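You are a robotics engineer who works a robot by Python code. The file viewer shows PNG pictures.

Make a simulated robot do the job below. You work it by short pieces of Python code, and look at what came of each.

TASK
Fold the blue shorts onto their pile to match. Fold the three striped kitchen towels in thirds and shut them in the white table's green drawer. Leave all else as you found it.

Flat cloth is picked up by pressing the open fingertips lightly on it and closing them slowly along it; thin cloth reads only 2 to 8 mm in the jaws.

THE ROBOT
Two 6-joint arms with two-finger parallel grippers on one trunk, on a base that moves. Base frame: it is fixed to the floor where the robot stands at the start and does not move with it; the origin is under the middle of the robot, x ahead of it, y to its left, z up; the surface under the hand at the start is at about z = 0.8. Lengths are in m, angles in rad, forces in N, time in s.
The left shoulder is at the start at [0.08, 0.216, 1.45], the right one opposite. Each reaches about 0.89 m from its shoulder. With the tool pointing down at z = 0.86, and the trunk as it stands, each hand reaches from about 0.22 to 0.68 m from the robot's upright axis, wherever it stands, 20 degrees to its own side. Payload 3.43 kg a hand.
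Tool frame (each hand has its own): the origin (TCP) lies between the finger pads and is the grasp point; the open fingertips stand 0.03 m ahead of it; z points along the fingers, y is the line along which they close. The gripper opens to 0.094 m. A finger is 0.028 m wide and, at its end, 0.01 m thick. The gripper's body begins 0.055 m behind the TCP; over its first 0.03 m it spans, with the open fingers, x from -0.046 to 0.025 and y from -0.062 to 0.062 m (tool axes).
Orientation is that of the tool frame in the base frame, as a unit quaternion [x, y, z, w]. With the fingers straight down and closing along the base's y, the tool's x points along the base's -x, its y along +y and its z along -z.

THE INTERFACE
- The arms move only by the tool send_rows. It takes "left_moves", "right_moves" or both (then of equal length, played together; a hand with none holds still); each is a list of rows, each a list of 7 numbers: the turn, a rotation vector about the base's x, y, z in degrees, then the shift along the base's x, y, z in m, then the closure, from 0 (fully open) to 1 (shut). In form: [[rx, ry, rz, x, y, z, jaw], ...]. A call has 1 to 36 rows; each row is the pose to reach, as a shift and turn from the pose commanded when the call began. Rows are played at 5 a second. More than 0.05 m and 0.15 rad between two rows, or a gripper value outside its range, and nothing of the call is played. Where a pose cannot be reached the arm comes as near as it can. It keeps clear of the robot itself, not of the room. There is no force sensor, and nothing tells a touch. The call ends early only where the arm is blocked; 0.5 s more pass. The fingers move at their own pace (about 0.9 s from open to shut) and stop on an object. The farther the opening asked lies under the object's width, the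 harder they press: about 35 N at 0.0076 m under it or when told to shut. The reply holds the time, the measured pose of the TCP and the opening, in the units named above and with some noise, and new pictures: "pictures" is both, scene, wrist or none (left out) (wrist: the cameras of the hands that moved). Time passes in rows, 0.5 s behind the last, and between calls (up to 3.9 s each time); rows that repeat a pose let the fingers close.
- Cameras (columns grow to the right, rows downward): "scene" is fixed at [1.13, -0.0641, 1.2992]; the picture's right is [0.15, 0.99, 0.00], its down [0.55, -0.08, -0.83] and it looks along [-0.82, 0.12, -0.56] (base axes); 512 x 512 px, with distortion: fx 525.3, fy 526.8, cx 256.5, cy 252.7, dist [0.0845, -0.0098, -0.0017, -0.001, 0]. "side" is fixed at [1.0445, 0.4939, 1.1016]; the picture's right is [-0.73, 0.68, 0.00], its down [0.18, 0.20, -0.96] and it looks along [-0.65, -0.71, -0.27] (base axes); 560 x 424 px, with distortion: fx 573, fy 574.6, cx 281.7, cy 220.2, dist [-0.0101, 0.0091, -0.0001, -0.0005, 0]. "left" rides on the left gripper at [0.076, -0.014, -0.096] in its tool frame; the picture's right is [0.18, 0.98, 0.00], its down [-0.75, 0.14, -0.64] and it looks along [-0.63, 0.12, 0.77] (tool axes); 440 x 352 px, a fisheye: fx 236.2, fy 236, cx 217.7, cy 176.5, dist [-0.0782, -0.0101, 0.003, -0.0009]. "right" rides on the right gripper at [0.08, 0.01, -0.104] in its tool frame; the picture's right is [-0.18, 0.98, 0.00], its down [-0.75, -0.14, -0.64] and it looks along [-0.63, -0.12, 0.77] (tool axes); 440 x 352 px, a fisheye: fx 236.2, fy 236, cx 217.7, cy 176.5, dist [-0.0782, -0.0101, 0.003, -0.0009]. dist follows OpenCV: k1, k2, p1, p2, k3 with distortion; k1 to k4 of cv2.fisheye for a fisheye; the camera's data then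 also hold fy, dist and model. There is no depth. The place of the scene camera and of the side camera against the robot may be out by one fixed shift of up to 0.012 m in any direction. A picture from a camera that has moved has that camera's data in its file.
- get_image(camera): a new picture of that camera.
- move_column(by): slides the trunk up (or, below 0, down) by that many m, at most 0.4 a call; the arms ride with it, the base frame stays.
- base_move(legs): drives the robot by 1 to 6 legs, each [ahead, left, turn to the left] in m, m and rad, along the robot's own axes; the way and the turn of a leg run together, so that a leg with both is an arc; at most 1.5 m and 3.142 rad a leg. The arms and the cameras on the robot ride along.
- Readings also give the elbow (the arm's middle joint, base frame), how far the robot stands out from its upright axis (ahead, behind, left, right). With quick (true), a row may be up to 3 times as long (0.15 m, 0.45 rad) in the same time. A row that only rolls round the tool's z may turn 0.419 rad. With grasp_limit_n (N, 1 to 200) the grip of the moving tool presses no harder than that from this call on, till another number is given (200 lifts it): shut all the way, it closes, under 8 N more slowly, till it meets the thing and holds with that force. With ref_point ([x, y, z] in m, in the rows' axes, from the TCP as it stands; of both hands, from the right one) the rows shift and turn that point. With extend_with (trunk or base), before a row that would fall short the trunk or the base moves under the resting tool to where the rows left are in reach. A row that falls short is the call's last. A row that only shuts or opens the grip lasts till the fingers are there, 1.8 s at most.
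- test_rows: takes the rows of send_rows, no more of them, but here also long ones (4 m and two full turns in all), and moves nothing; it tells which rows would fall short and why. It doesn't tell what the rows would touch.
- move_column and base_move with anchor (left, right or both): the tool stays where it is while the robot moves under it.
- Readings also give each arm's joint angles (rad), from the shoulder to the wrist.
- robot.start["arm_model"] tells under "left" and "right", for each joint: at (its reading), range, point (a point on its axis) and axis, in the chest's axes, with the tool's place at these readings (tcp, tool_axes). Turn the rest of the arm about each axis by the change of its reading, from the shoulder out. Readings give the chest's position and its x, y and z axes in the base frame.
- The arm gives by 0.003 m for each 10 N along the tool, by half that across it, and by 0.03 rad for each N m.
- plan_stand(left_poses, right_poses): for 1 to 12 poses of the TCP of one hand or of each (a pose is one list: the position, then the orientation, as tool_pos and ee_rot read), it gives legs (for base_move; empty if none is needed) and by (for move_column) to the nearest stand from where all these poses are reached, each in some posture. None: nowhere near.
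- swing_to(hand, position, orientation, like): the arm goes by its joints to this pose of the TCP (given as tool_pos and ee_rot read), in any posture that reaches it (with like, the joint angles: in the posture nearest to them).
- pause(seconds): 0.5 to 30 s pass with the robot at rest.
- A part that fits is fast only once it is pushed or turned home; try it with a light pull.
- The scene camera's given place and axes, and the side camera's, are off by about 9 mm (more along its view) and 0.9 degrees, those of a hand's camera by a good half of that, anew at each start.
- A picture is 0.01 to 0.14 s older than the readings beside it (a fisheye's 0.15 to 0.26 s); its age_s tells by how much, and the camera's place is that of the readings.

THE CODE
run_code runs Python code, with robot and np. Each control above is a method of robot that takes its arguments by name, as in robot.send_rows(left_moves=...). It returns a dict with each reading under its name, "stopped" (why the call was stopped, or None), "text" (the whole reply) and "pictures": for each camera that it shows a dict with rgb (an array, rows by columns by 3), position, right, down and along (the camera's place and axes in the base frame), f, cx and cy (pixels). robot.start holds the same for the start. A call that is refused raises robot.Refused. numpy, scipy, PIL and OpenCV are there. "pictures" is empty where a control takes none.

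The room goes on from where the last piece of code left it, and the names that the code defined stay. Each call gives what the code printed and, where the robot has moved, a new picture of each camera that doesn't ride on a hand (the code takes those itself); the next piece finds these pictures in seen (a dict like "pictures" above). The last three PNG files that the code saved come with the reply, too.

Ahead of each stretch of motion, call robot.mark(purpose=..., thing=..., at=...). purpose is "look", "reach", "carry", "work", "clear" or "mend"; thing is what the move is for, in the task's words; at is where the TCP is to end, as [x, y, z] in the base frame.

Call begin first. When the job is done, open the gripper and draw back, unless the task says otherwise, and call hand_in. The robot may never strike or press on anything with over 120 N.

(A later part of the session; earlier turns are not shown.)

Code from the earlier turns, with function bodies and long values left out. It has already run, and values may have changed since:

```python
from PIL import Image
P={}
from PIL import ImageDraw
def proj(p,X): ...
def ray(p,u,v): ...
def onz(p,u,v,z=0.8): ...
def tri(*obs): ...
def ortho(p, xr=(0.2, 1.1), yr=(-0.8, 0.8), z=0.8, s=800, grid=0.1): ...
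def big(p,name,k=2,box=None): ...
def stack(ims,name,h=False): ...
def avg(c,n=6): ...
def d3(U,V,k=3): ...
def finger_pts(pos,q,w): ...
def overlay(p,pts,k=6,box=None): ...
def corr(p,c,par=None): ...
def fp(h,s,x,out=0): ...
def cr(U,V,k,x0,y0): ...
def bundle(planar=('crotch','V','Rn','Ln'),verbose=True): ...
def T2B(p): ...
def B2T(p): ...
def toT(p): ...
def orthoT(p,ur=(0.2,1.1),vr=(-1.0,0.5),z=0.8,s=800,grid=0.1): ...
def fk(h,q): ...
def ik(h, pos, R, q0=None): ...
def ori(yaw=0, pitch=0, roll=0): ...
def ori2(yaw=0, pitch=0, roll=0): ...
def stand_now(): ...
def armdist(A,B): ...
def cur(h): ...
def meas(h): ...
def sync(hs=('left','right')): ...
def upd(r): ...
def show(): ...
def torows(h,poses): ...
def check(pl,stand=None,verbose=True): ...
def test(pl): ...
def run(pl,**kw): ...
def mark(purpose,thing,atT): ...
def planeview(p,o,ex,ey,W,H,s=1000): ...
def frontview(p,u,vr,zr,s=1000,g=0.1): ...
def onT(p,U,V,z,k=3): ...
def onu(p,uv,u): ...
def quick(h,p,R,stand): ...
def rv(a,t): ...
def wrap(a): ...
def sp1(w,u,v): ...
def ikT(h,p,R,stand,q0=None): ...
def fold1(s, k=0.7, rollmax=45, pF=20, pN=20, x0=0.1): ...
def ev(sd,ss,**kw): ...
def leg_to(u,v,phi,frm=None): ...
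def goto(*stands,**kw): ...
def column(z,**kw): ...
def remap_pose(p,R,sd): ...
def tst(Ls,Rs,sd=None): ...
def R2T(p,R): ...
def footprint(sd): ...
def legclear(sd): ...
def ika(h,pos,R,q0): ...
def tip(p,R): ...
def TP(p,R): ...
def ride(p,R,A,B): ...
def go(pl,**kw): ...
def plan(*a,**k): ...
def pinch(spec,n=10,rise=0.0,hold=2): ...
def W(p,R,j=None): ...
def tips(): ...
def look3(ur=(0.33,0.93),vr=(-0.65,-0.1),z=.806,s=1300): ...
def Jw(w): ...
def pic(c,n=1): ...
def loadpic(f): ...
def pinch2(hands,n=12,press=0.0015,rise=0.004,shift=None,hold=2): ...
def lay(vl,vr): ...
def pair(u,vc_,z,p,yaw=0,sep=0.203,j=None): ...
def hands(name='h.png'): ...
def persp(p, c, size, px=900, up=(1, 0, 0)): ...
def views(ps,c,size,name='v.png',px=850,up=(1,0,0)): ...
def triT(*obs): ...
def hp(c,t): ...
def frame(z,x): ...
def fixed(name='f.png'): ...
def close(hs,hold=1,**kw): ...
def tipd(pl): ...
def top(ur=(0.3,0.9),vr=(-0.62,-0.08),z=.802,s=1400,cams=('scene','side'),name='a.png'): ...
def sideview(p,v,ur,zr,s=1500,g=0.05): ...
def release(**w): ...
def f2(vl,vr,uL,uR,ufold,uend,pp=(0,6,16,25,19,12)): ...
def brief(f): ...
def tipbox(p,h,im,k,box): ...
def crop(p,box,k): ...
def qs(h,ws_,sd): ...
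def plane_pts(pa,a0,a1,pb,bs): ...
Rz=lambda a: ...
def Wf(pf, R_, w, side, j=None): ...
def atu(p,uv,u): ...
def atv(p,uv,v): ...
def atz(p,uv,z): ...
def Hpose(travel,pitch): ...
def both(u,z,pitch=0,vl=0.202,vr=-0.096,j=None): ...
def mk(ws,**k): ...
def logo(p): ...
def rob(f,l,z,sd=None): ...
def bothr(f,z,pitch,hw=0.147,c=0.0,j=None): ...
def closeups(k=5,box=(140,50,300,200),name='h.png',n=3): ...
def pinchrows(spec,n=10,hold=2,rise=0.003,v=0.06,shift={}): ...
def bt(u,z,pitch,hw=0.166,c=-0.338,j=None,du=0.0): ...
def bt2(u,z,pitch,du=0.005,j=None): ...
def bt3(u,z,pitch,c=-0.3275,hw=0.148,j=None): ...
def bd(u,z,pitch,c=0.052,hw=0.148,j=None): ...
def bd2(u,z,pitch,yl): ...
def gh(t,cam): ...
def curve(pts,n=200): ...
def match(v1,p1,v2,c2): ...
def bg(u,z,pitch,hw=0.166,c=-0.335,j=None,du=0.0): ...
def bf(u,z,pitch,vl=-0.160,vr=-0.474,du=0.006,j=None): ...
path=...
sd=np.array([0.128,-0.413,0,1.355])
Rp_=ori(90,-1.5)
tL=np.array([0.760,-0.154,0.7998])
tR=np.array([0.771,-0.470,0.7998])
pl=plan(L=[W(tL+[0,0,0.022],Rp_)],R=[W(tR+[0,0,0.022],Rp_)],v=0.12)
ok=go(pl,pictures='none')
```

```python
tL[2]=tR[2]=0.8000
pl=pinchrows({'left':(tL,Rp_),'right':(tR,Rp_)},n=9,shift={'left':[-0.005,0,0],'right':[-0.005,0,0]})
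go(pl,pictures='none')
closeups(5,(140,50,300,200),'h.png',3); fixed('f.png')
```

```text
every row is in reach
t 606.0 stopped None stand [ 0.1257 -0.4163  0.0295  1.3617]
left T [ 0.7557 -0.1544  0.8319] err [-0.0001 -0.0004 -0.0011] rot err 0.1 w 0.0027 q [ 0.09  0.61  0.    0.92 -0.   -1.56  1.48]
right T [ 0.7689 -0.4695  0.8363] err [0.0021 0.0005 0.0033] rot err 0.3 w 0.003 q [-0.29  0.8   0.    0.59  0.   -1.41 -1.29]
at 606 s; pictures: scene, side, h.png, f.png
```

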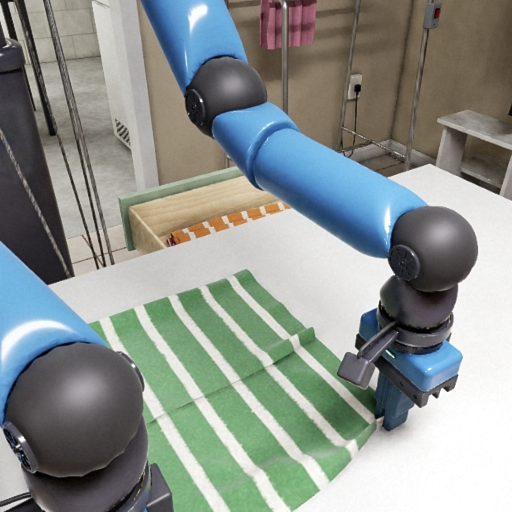

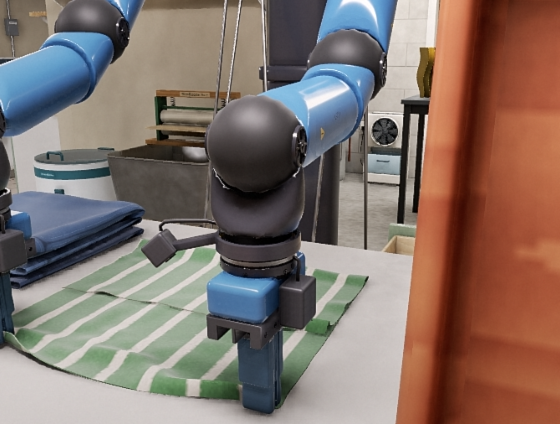

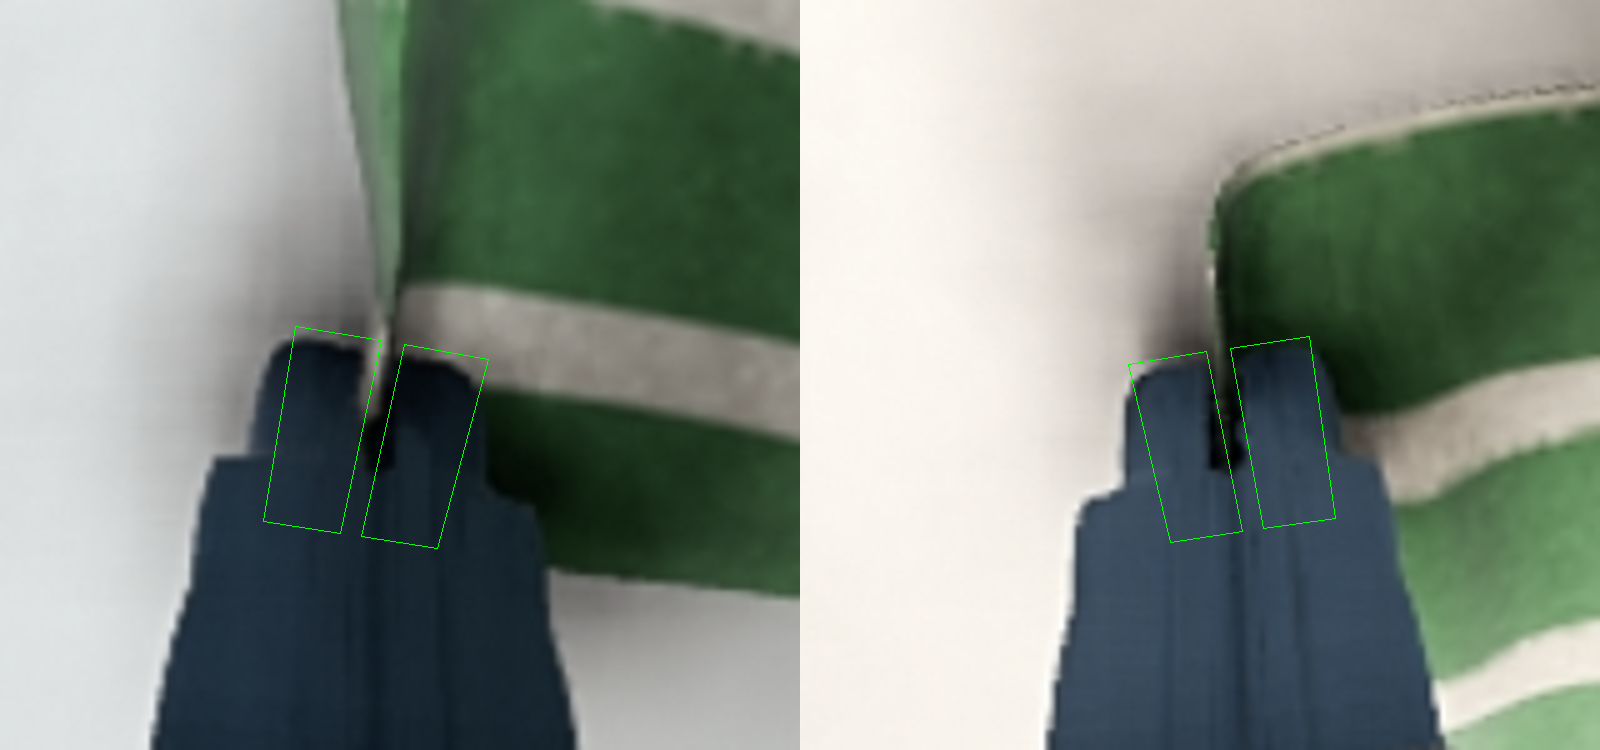

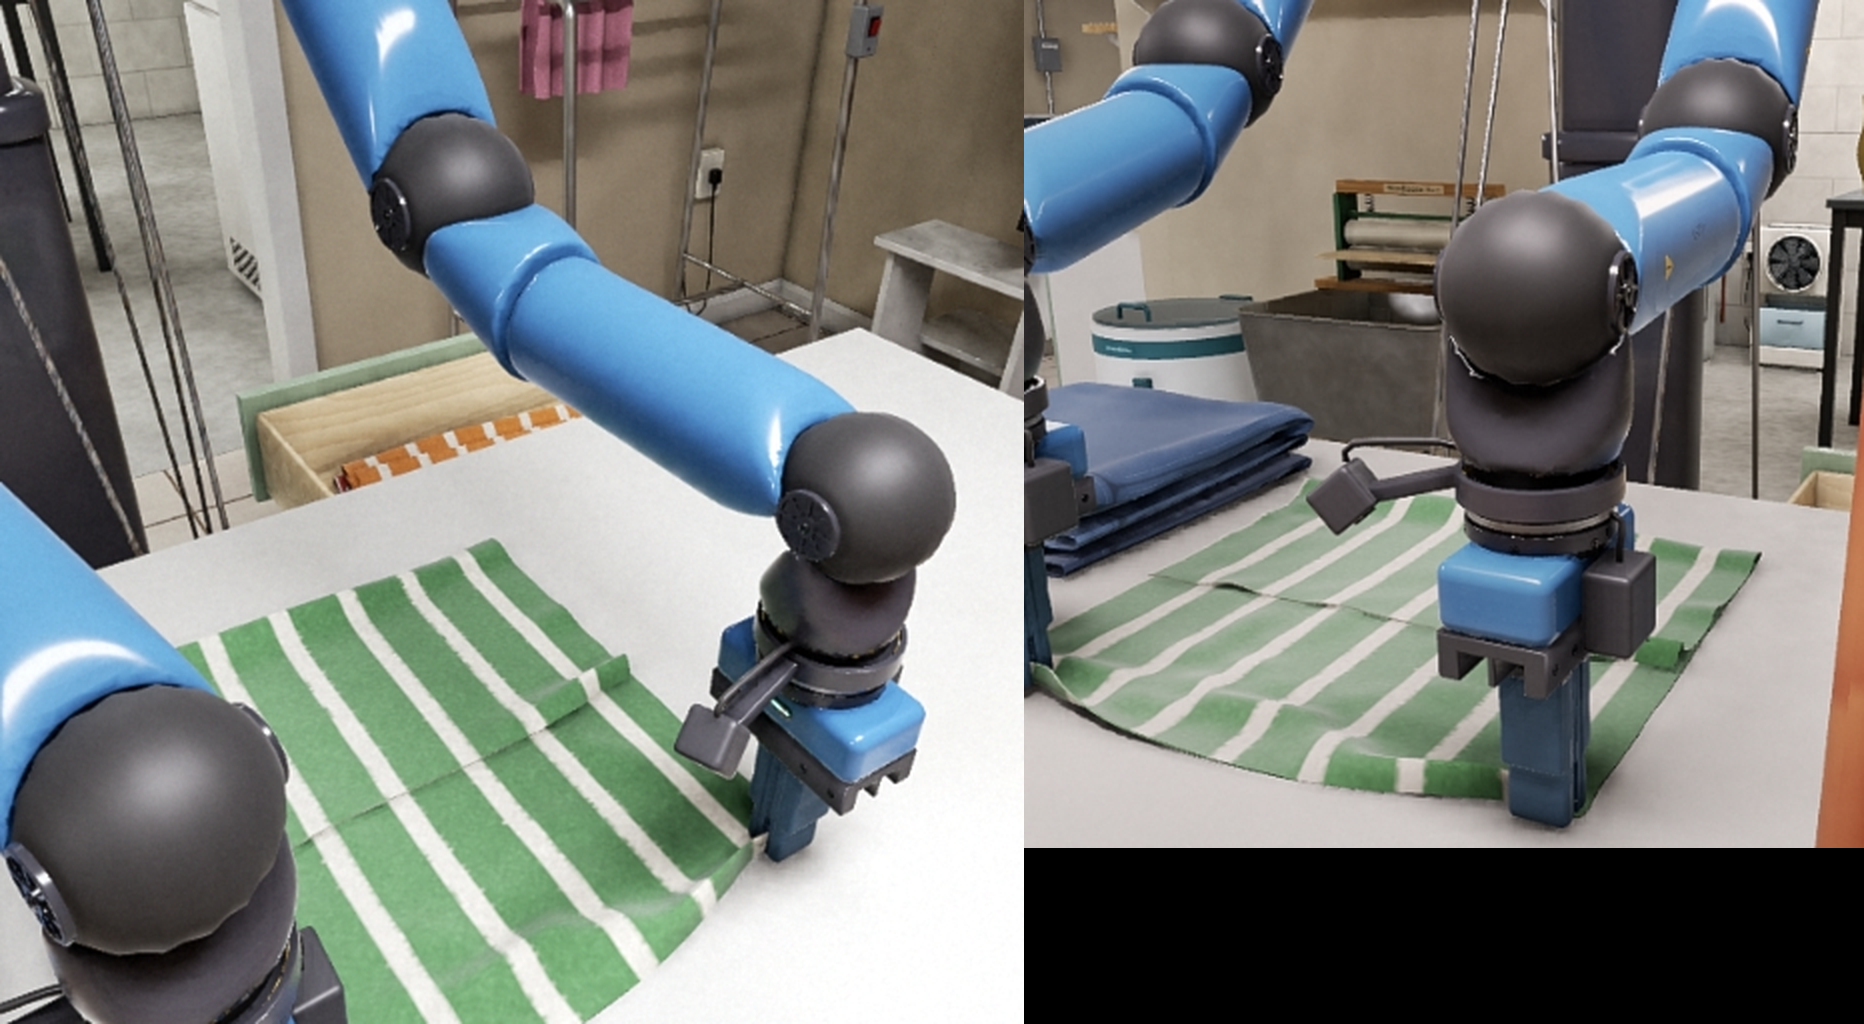

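```python
top((0.35,0.85),(-0.6,-0.08),z=.803)
stack([orthoT(pic(c,3),(0.35,0.85),(-0.6,-0.08),.803,1400,.05) for c in('left','right')],'b.png',True); tips()
stack([Image.fromarray(gh(t,'side')['rgb']).crop((0,80,420,420)).resize((840,680),Image.LANCZOS) for t in(453.6,458.5)],'c.png',True)
```

```text
left tip [ 0.7549 -0.1544  0.8019] z [-0.0244  0.0006 -0.9997] y [-0.9997 -0.0016  0.0244]
right tip [ 0.7682 -0.4696  0.8063] z [-0.0222 -0.0027 -0.9997] y [-0.9998 -0.0016  0.0222]
at 606 s; pictures: a.png, b.png, c.png
```

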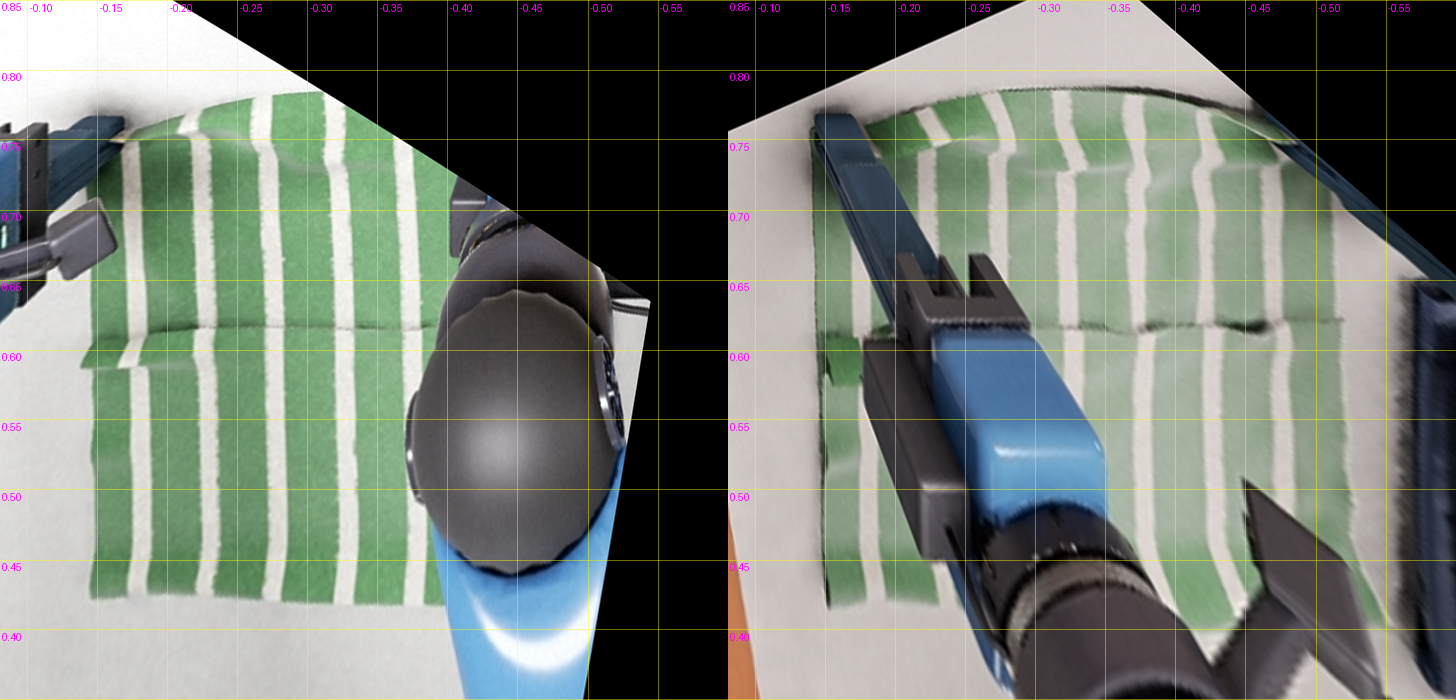

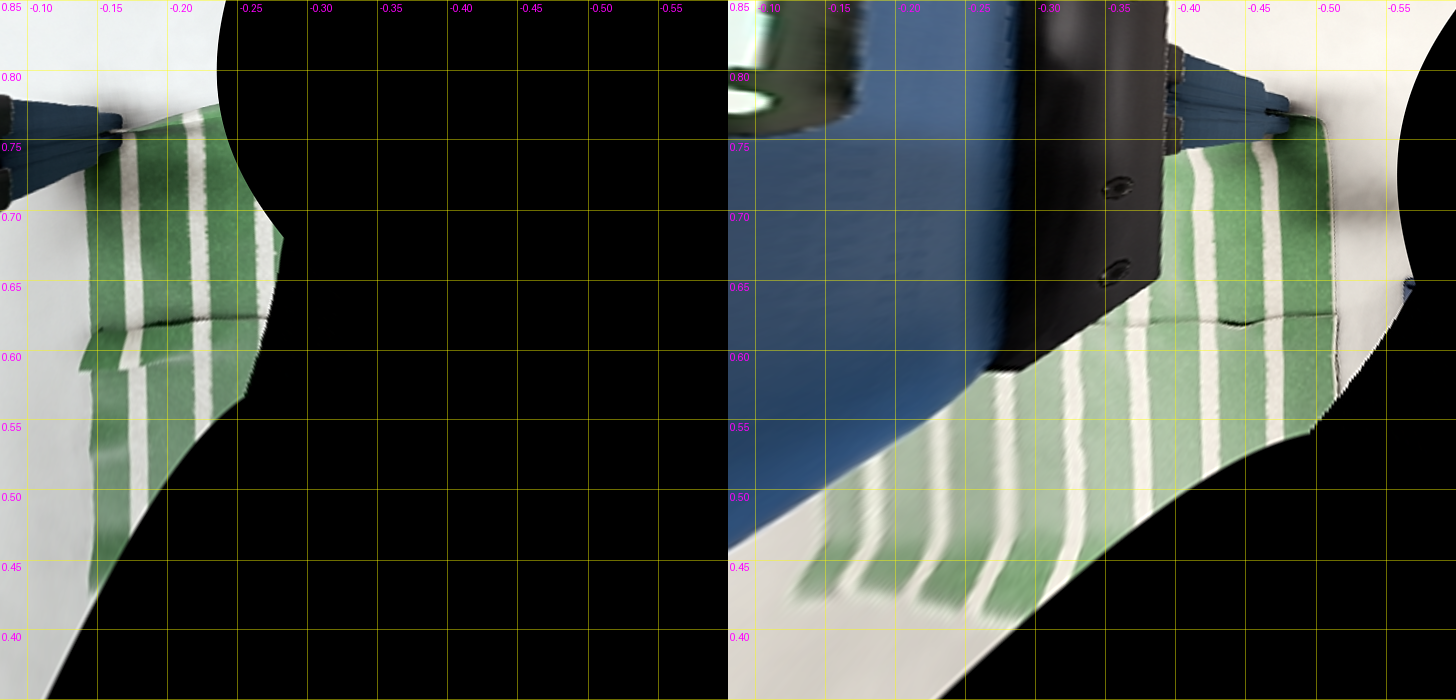

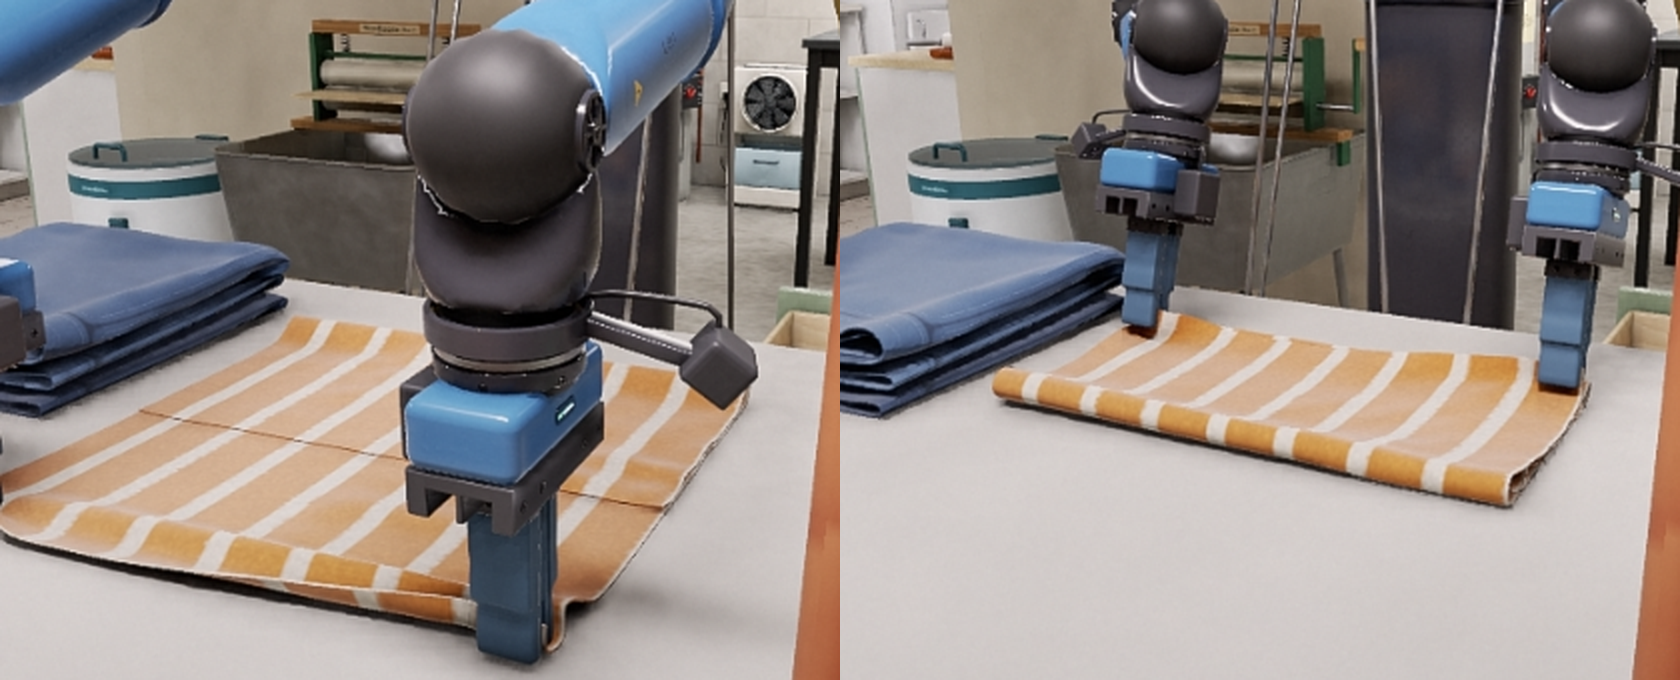

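```python
ws=[bf(0.743,0.845,2,-0.155,-0.471,0.006),bf(0.703,0.900,10,-0.156,-0.472,0.005),bf(0.618,0.945,22,-0.158,-0.474,0.004),bf(0.538,0.912,20,-0.160,-0.476,0.002),bf(0.484,0.853,17,-0.162,-0.478,0.001),bf(0.463,0.819,16,-0.163,-0.479,0.001)]
pl=mk(ws,v=[0.10,0.13,0.14,0.14,0.12,0.07])
mark('work','green striped kitchen towel',[0.455,-0.32,0.848])
go(pl,pictures='none')
fixed('f.png'); top((0.35,0.70),(-0.6,-0.08),z=.81); hands('h.png')
```

```text
every row is in reach
t 610.6 stopped None stand [ 0.1257 -0.4163  0.0295  1.3617]
left T [ 0.454  -0.1633  0.8464] err [ 0.0003 -0.0003 -0.0014] rot err 0.2 w 0.0023 q [ 0.22 -0.45  0.    2.22  0.06 -1.49  1.36]
right T [ 0.4559 -0.4799  0.8464] err [ 0.0002 -0.0009 -0.0014] rot err 0.3 w 0.0023 q [-0.68 -0.3   0.    2.11 -0.17 -1.58 -0.91]
at 611 s; pictures: scene, side, f.png, a.png, h.png
```

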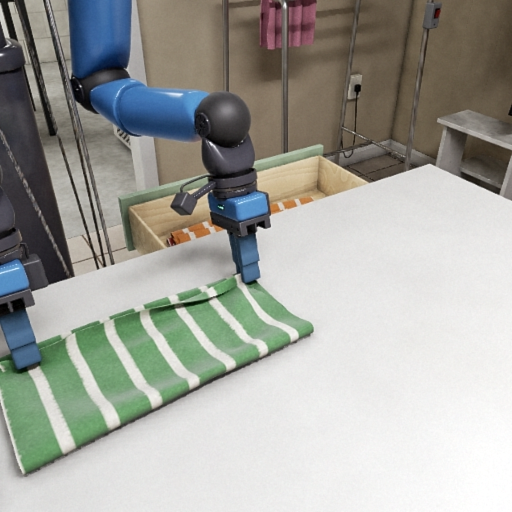

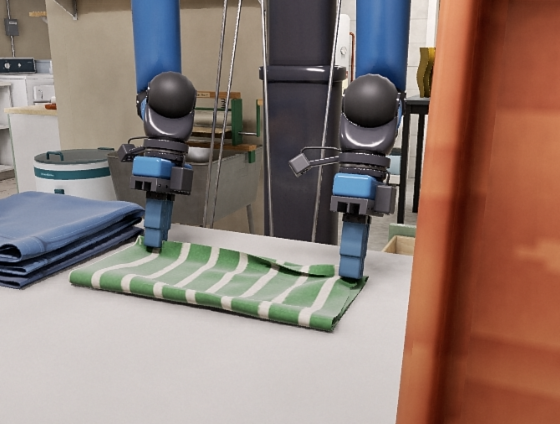

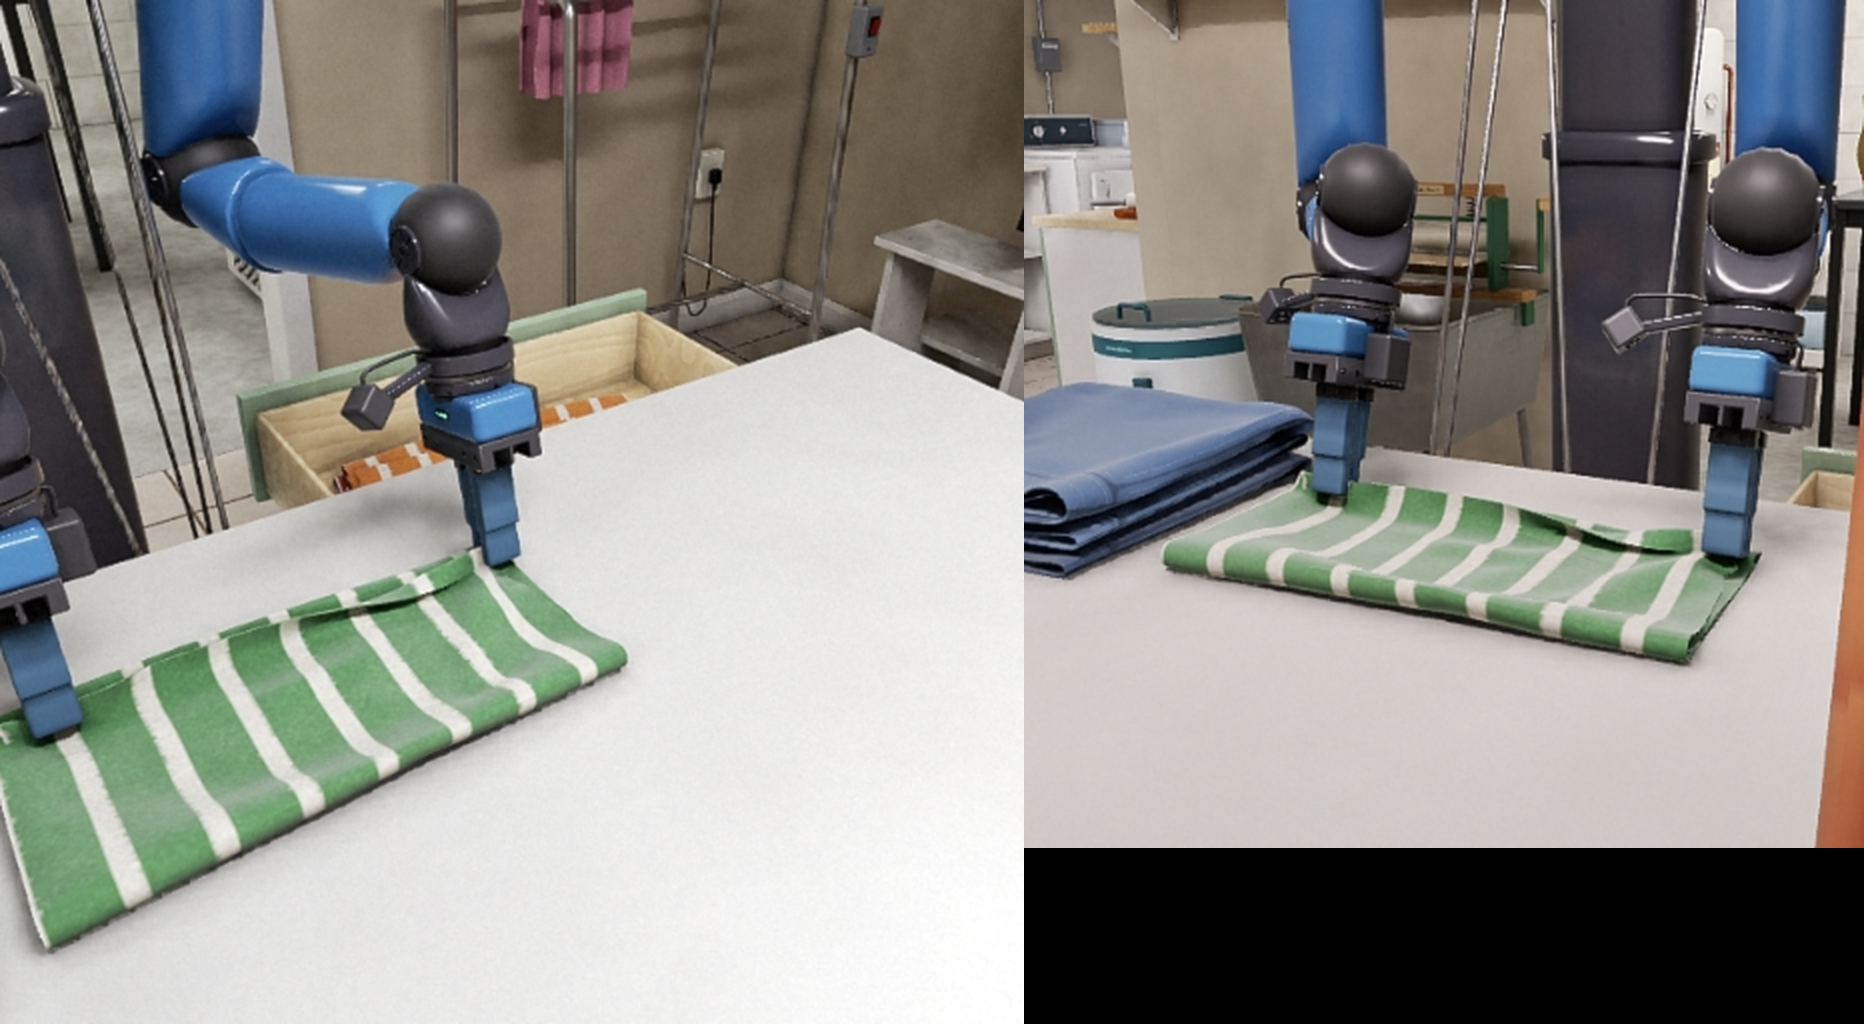

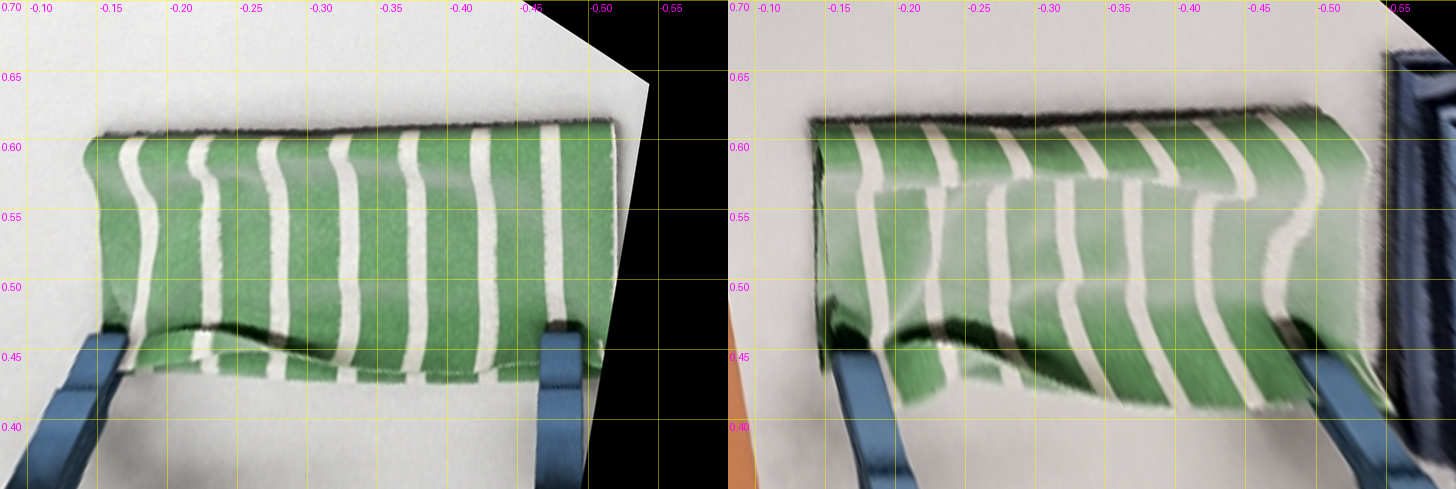

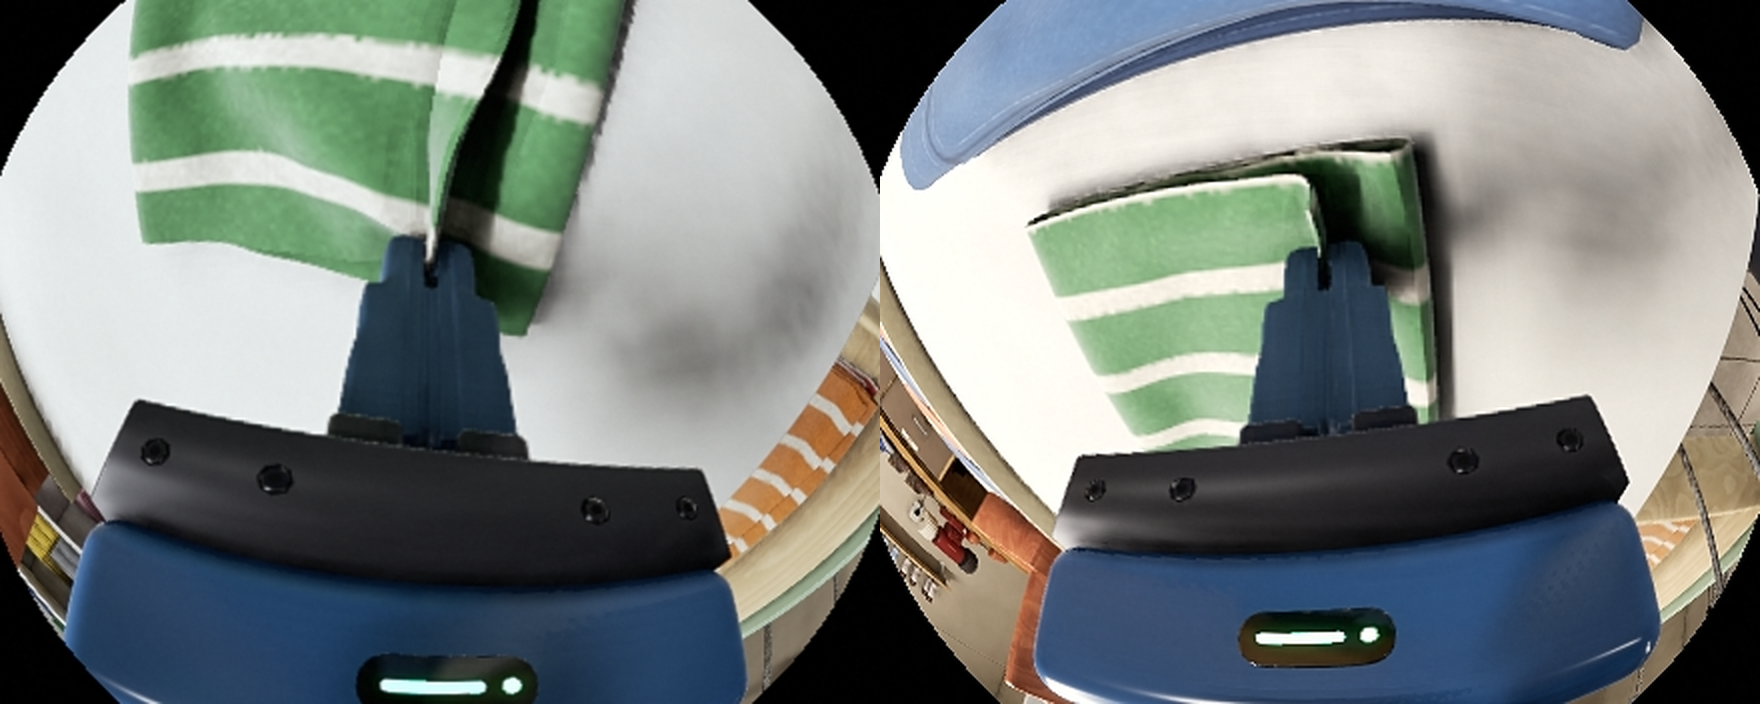

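```python
mark('clear','green striped kitchen towel',[0.47,-0.32,0.90])
release(left=0.032,right=0.032)
fixed('f.png'); top((0.35,0.70),(-0.6,-0.08),z=.81); hands('h.png')
```

```text
t 611.6 stopped None stand [ 0.1257 -0.4163  0.0295  1.3617]
left T [ 0.4544 -0.1634  0.8461] err [ 0.0007 -0.0004 -0.0017] rot err 0.2 w 0.0323 q [ 0.22 -0.45  0.    2.21  0.06 -1.49  1.36]
right T [ 0.4563 -0.4797  0.8464] err [ 0.0006 -0.0007 -0.0014] rot err 0.0 w 0.0323 q [-0.68 -0.3   0.    2.1  -0.18 -1.59 -0.91]
at 612 s; pictures: scene, side, f.png, a.png, h.png
```

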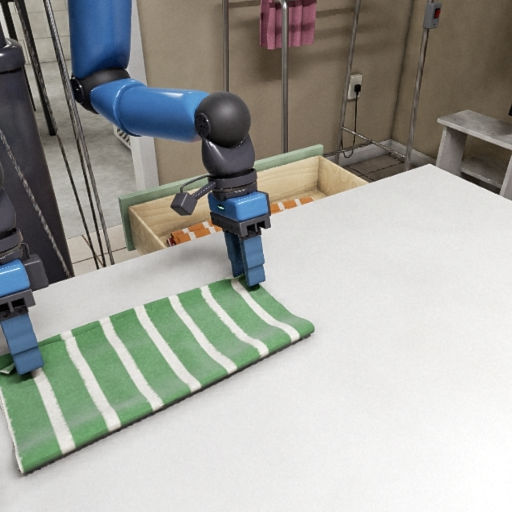

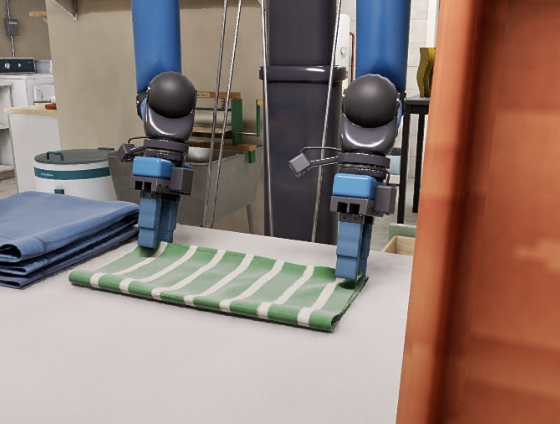

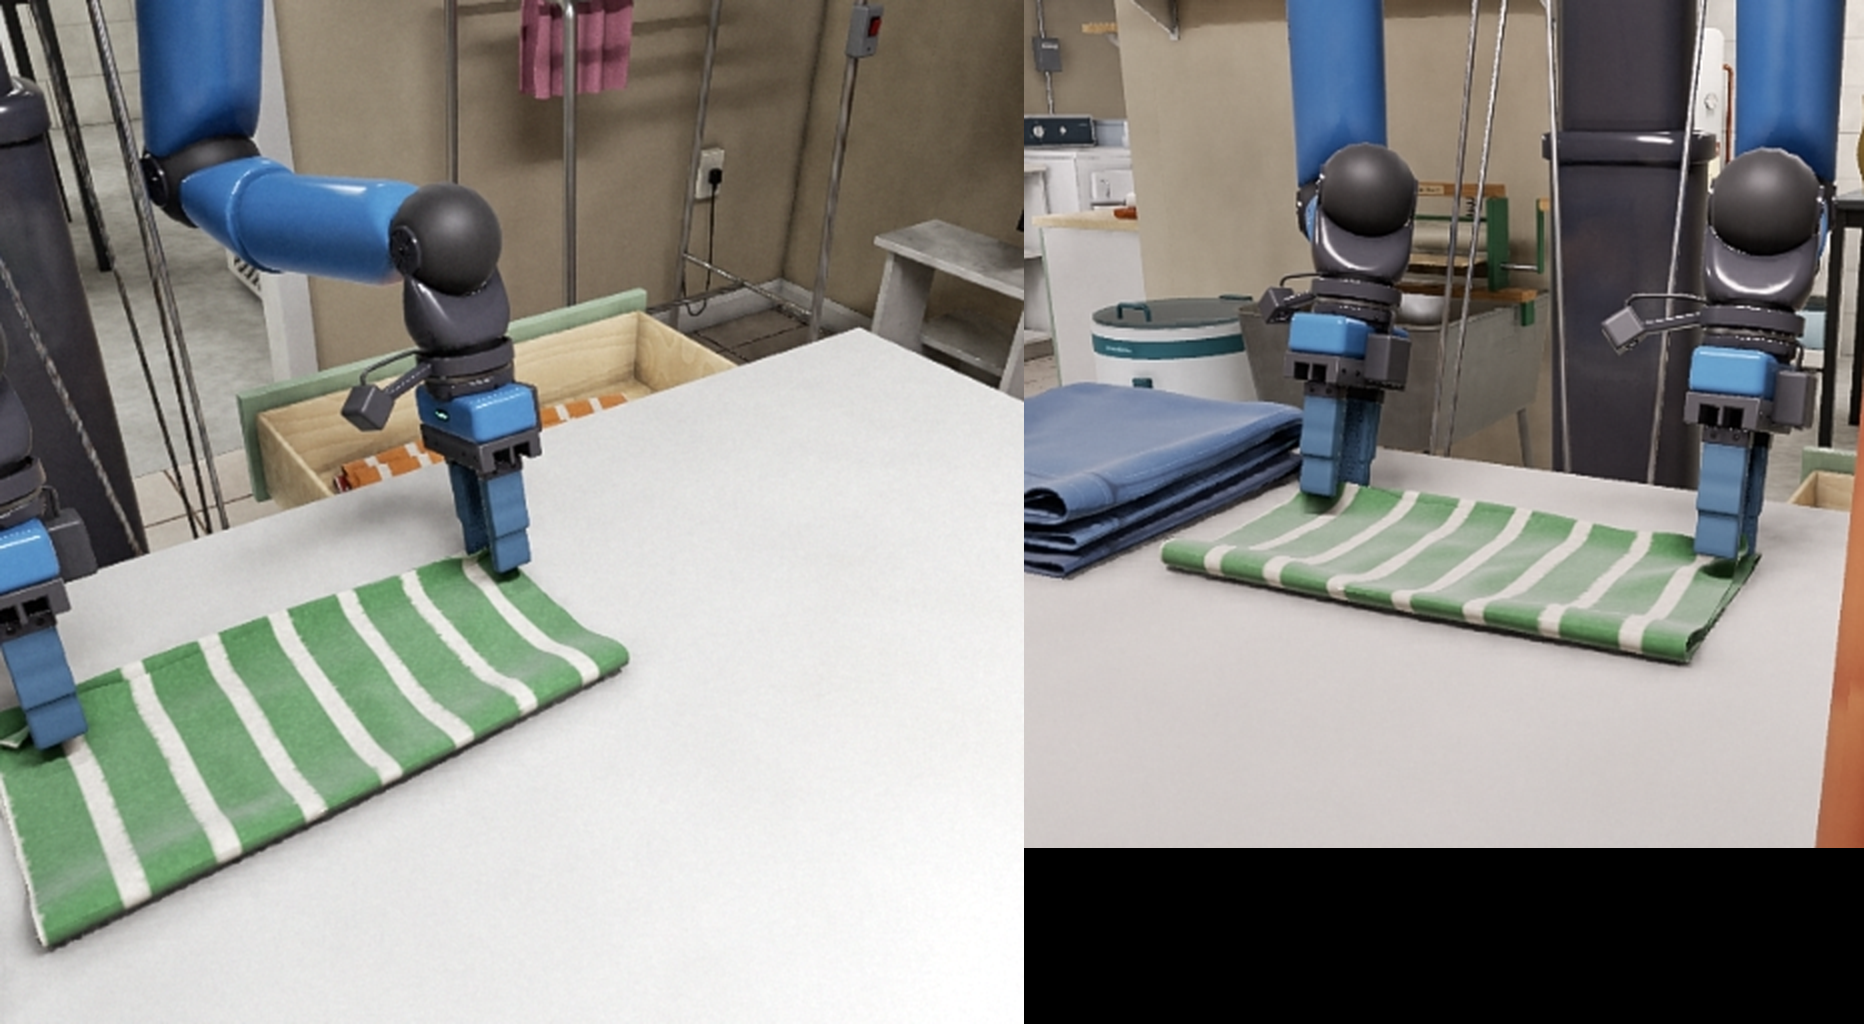

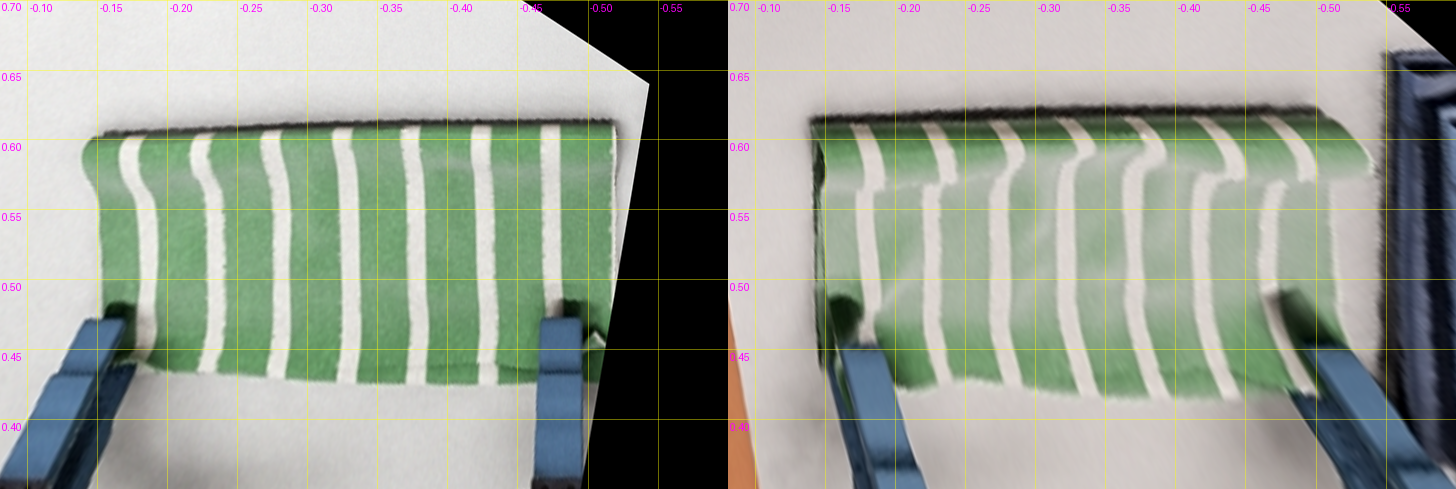

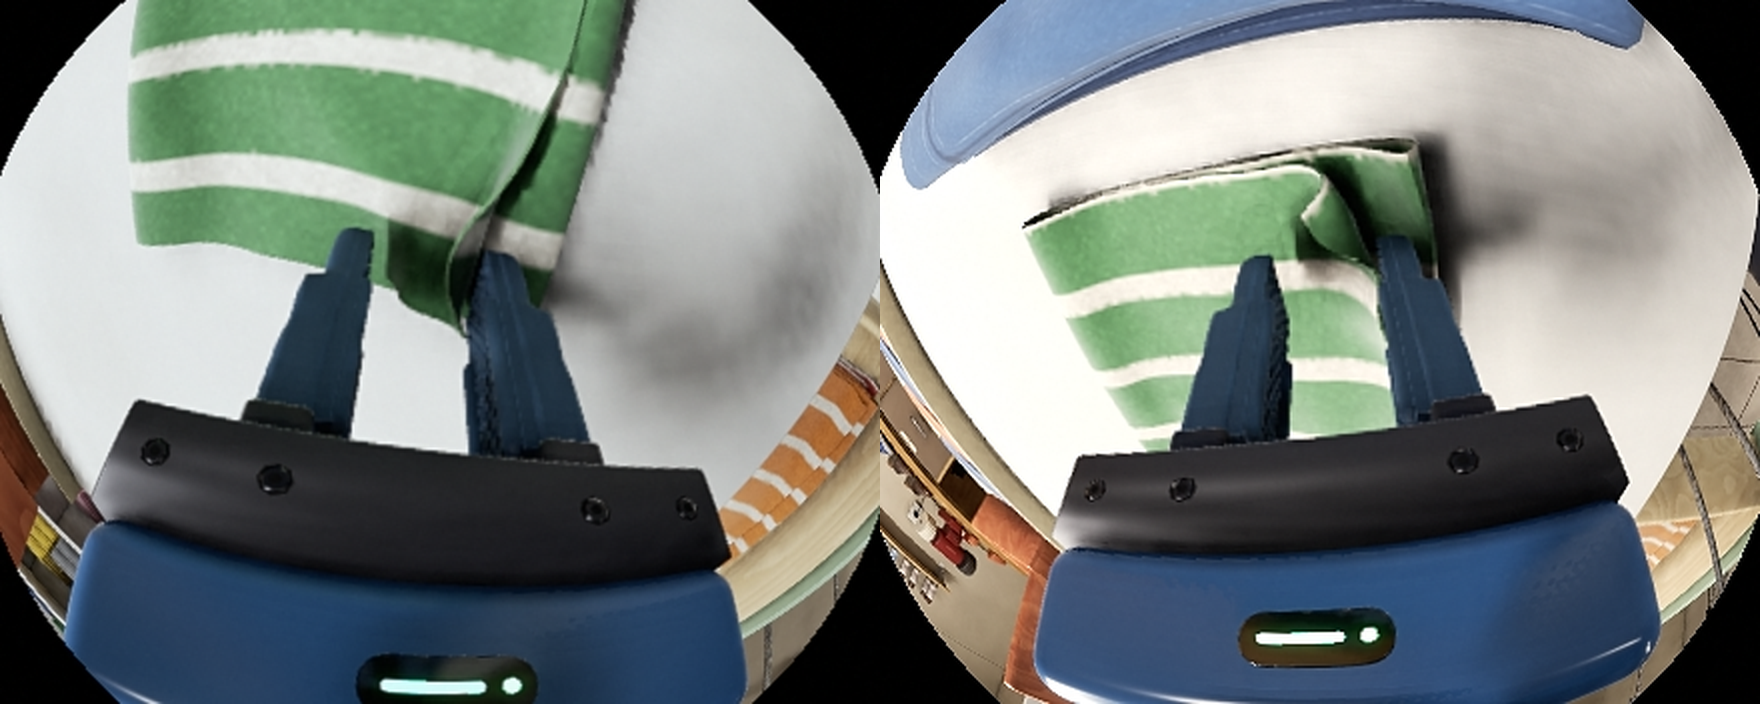

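```python
ws=[bf(0.455,0.848,16,-0.163,-0.479,0.001),bf(0.495,0.872,13,-0.170,-0.478,0.002,j=Jw(0.056)),bf(0.565,0.862,3,-0.182,-0.476,0.004),bf(0.5865,0.843,-1,-0.184,-0.475,0.0045)]
pl=mk(ws,v=[0.08,0.13,0.14,0.10])
mark('reach','green striped kitchen towel',[0.5865,-0.33,0.83])
check(pl)
ok=go(pl,pictures='none')
fixed('f.png'); top((0.38,0.68),(-0.56,-0.10),z=.81,s=1800); hands('h.png')
```

```text
rows 11 ik err [0. 0.] at [0 0] arm dist 0.291 at 10 elbow z 0.998 dq 0.11 
  end q {'left': array([ 0.04,  0.09,  0.  ,  1.83, -0.  , -1.94,  1.53]), 'right': array([-0.38,  0.2 ,  0.  ,  1.69,  0.01, -1.91, -1.19])}
every row is in reach
t 614.3 stopped None stand [ 0.1257 -0.4163  0.0295  1.3617]
left T [ 0.5834 -0.1842  0.8715] err [ 0.0009 -0.0002 -0.0015] rot err 0.1 w 0.0562 q [ 0.06  0.08  0.    1.83 -0.   -1.93  1.52]
right T [ 0.5916 -0.4754  0.8719] err [ 0.     -0.0004 -0.0011] rot err 0.3 w 0.0562 q [-0.39  0.19  0.    1.7   0.01 -1.9  -1.18]
at 614 s; pictures: scene, side, f.png, a.png, h.png
```

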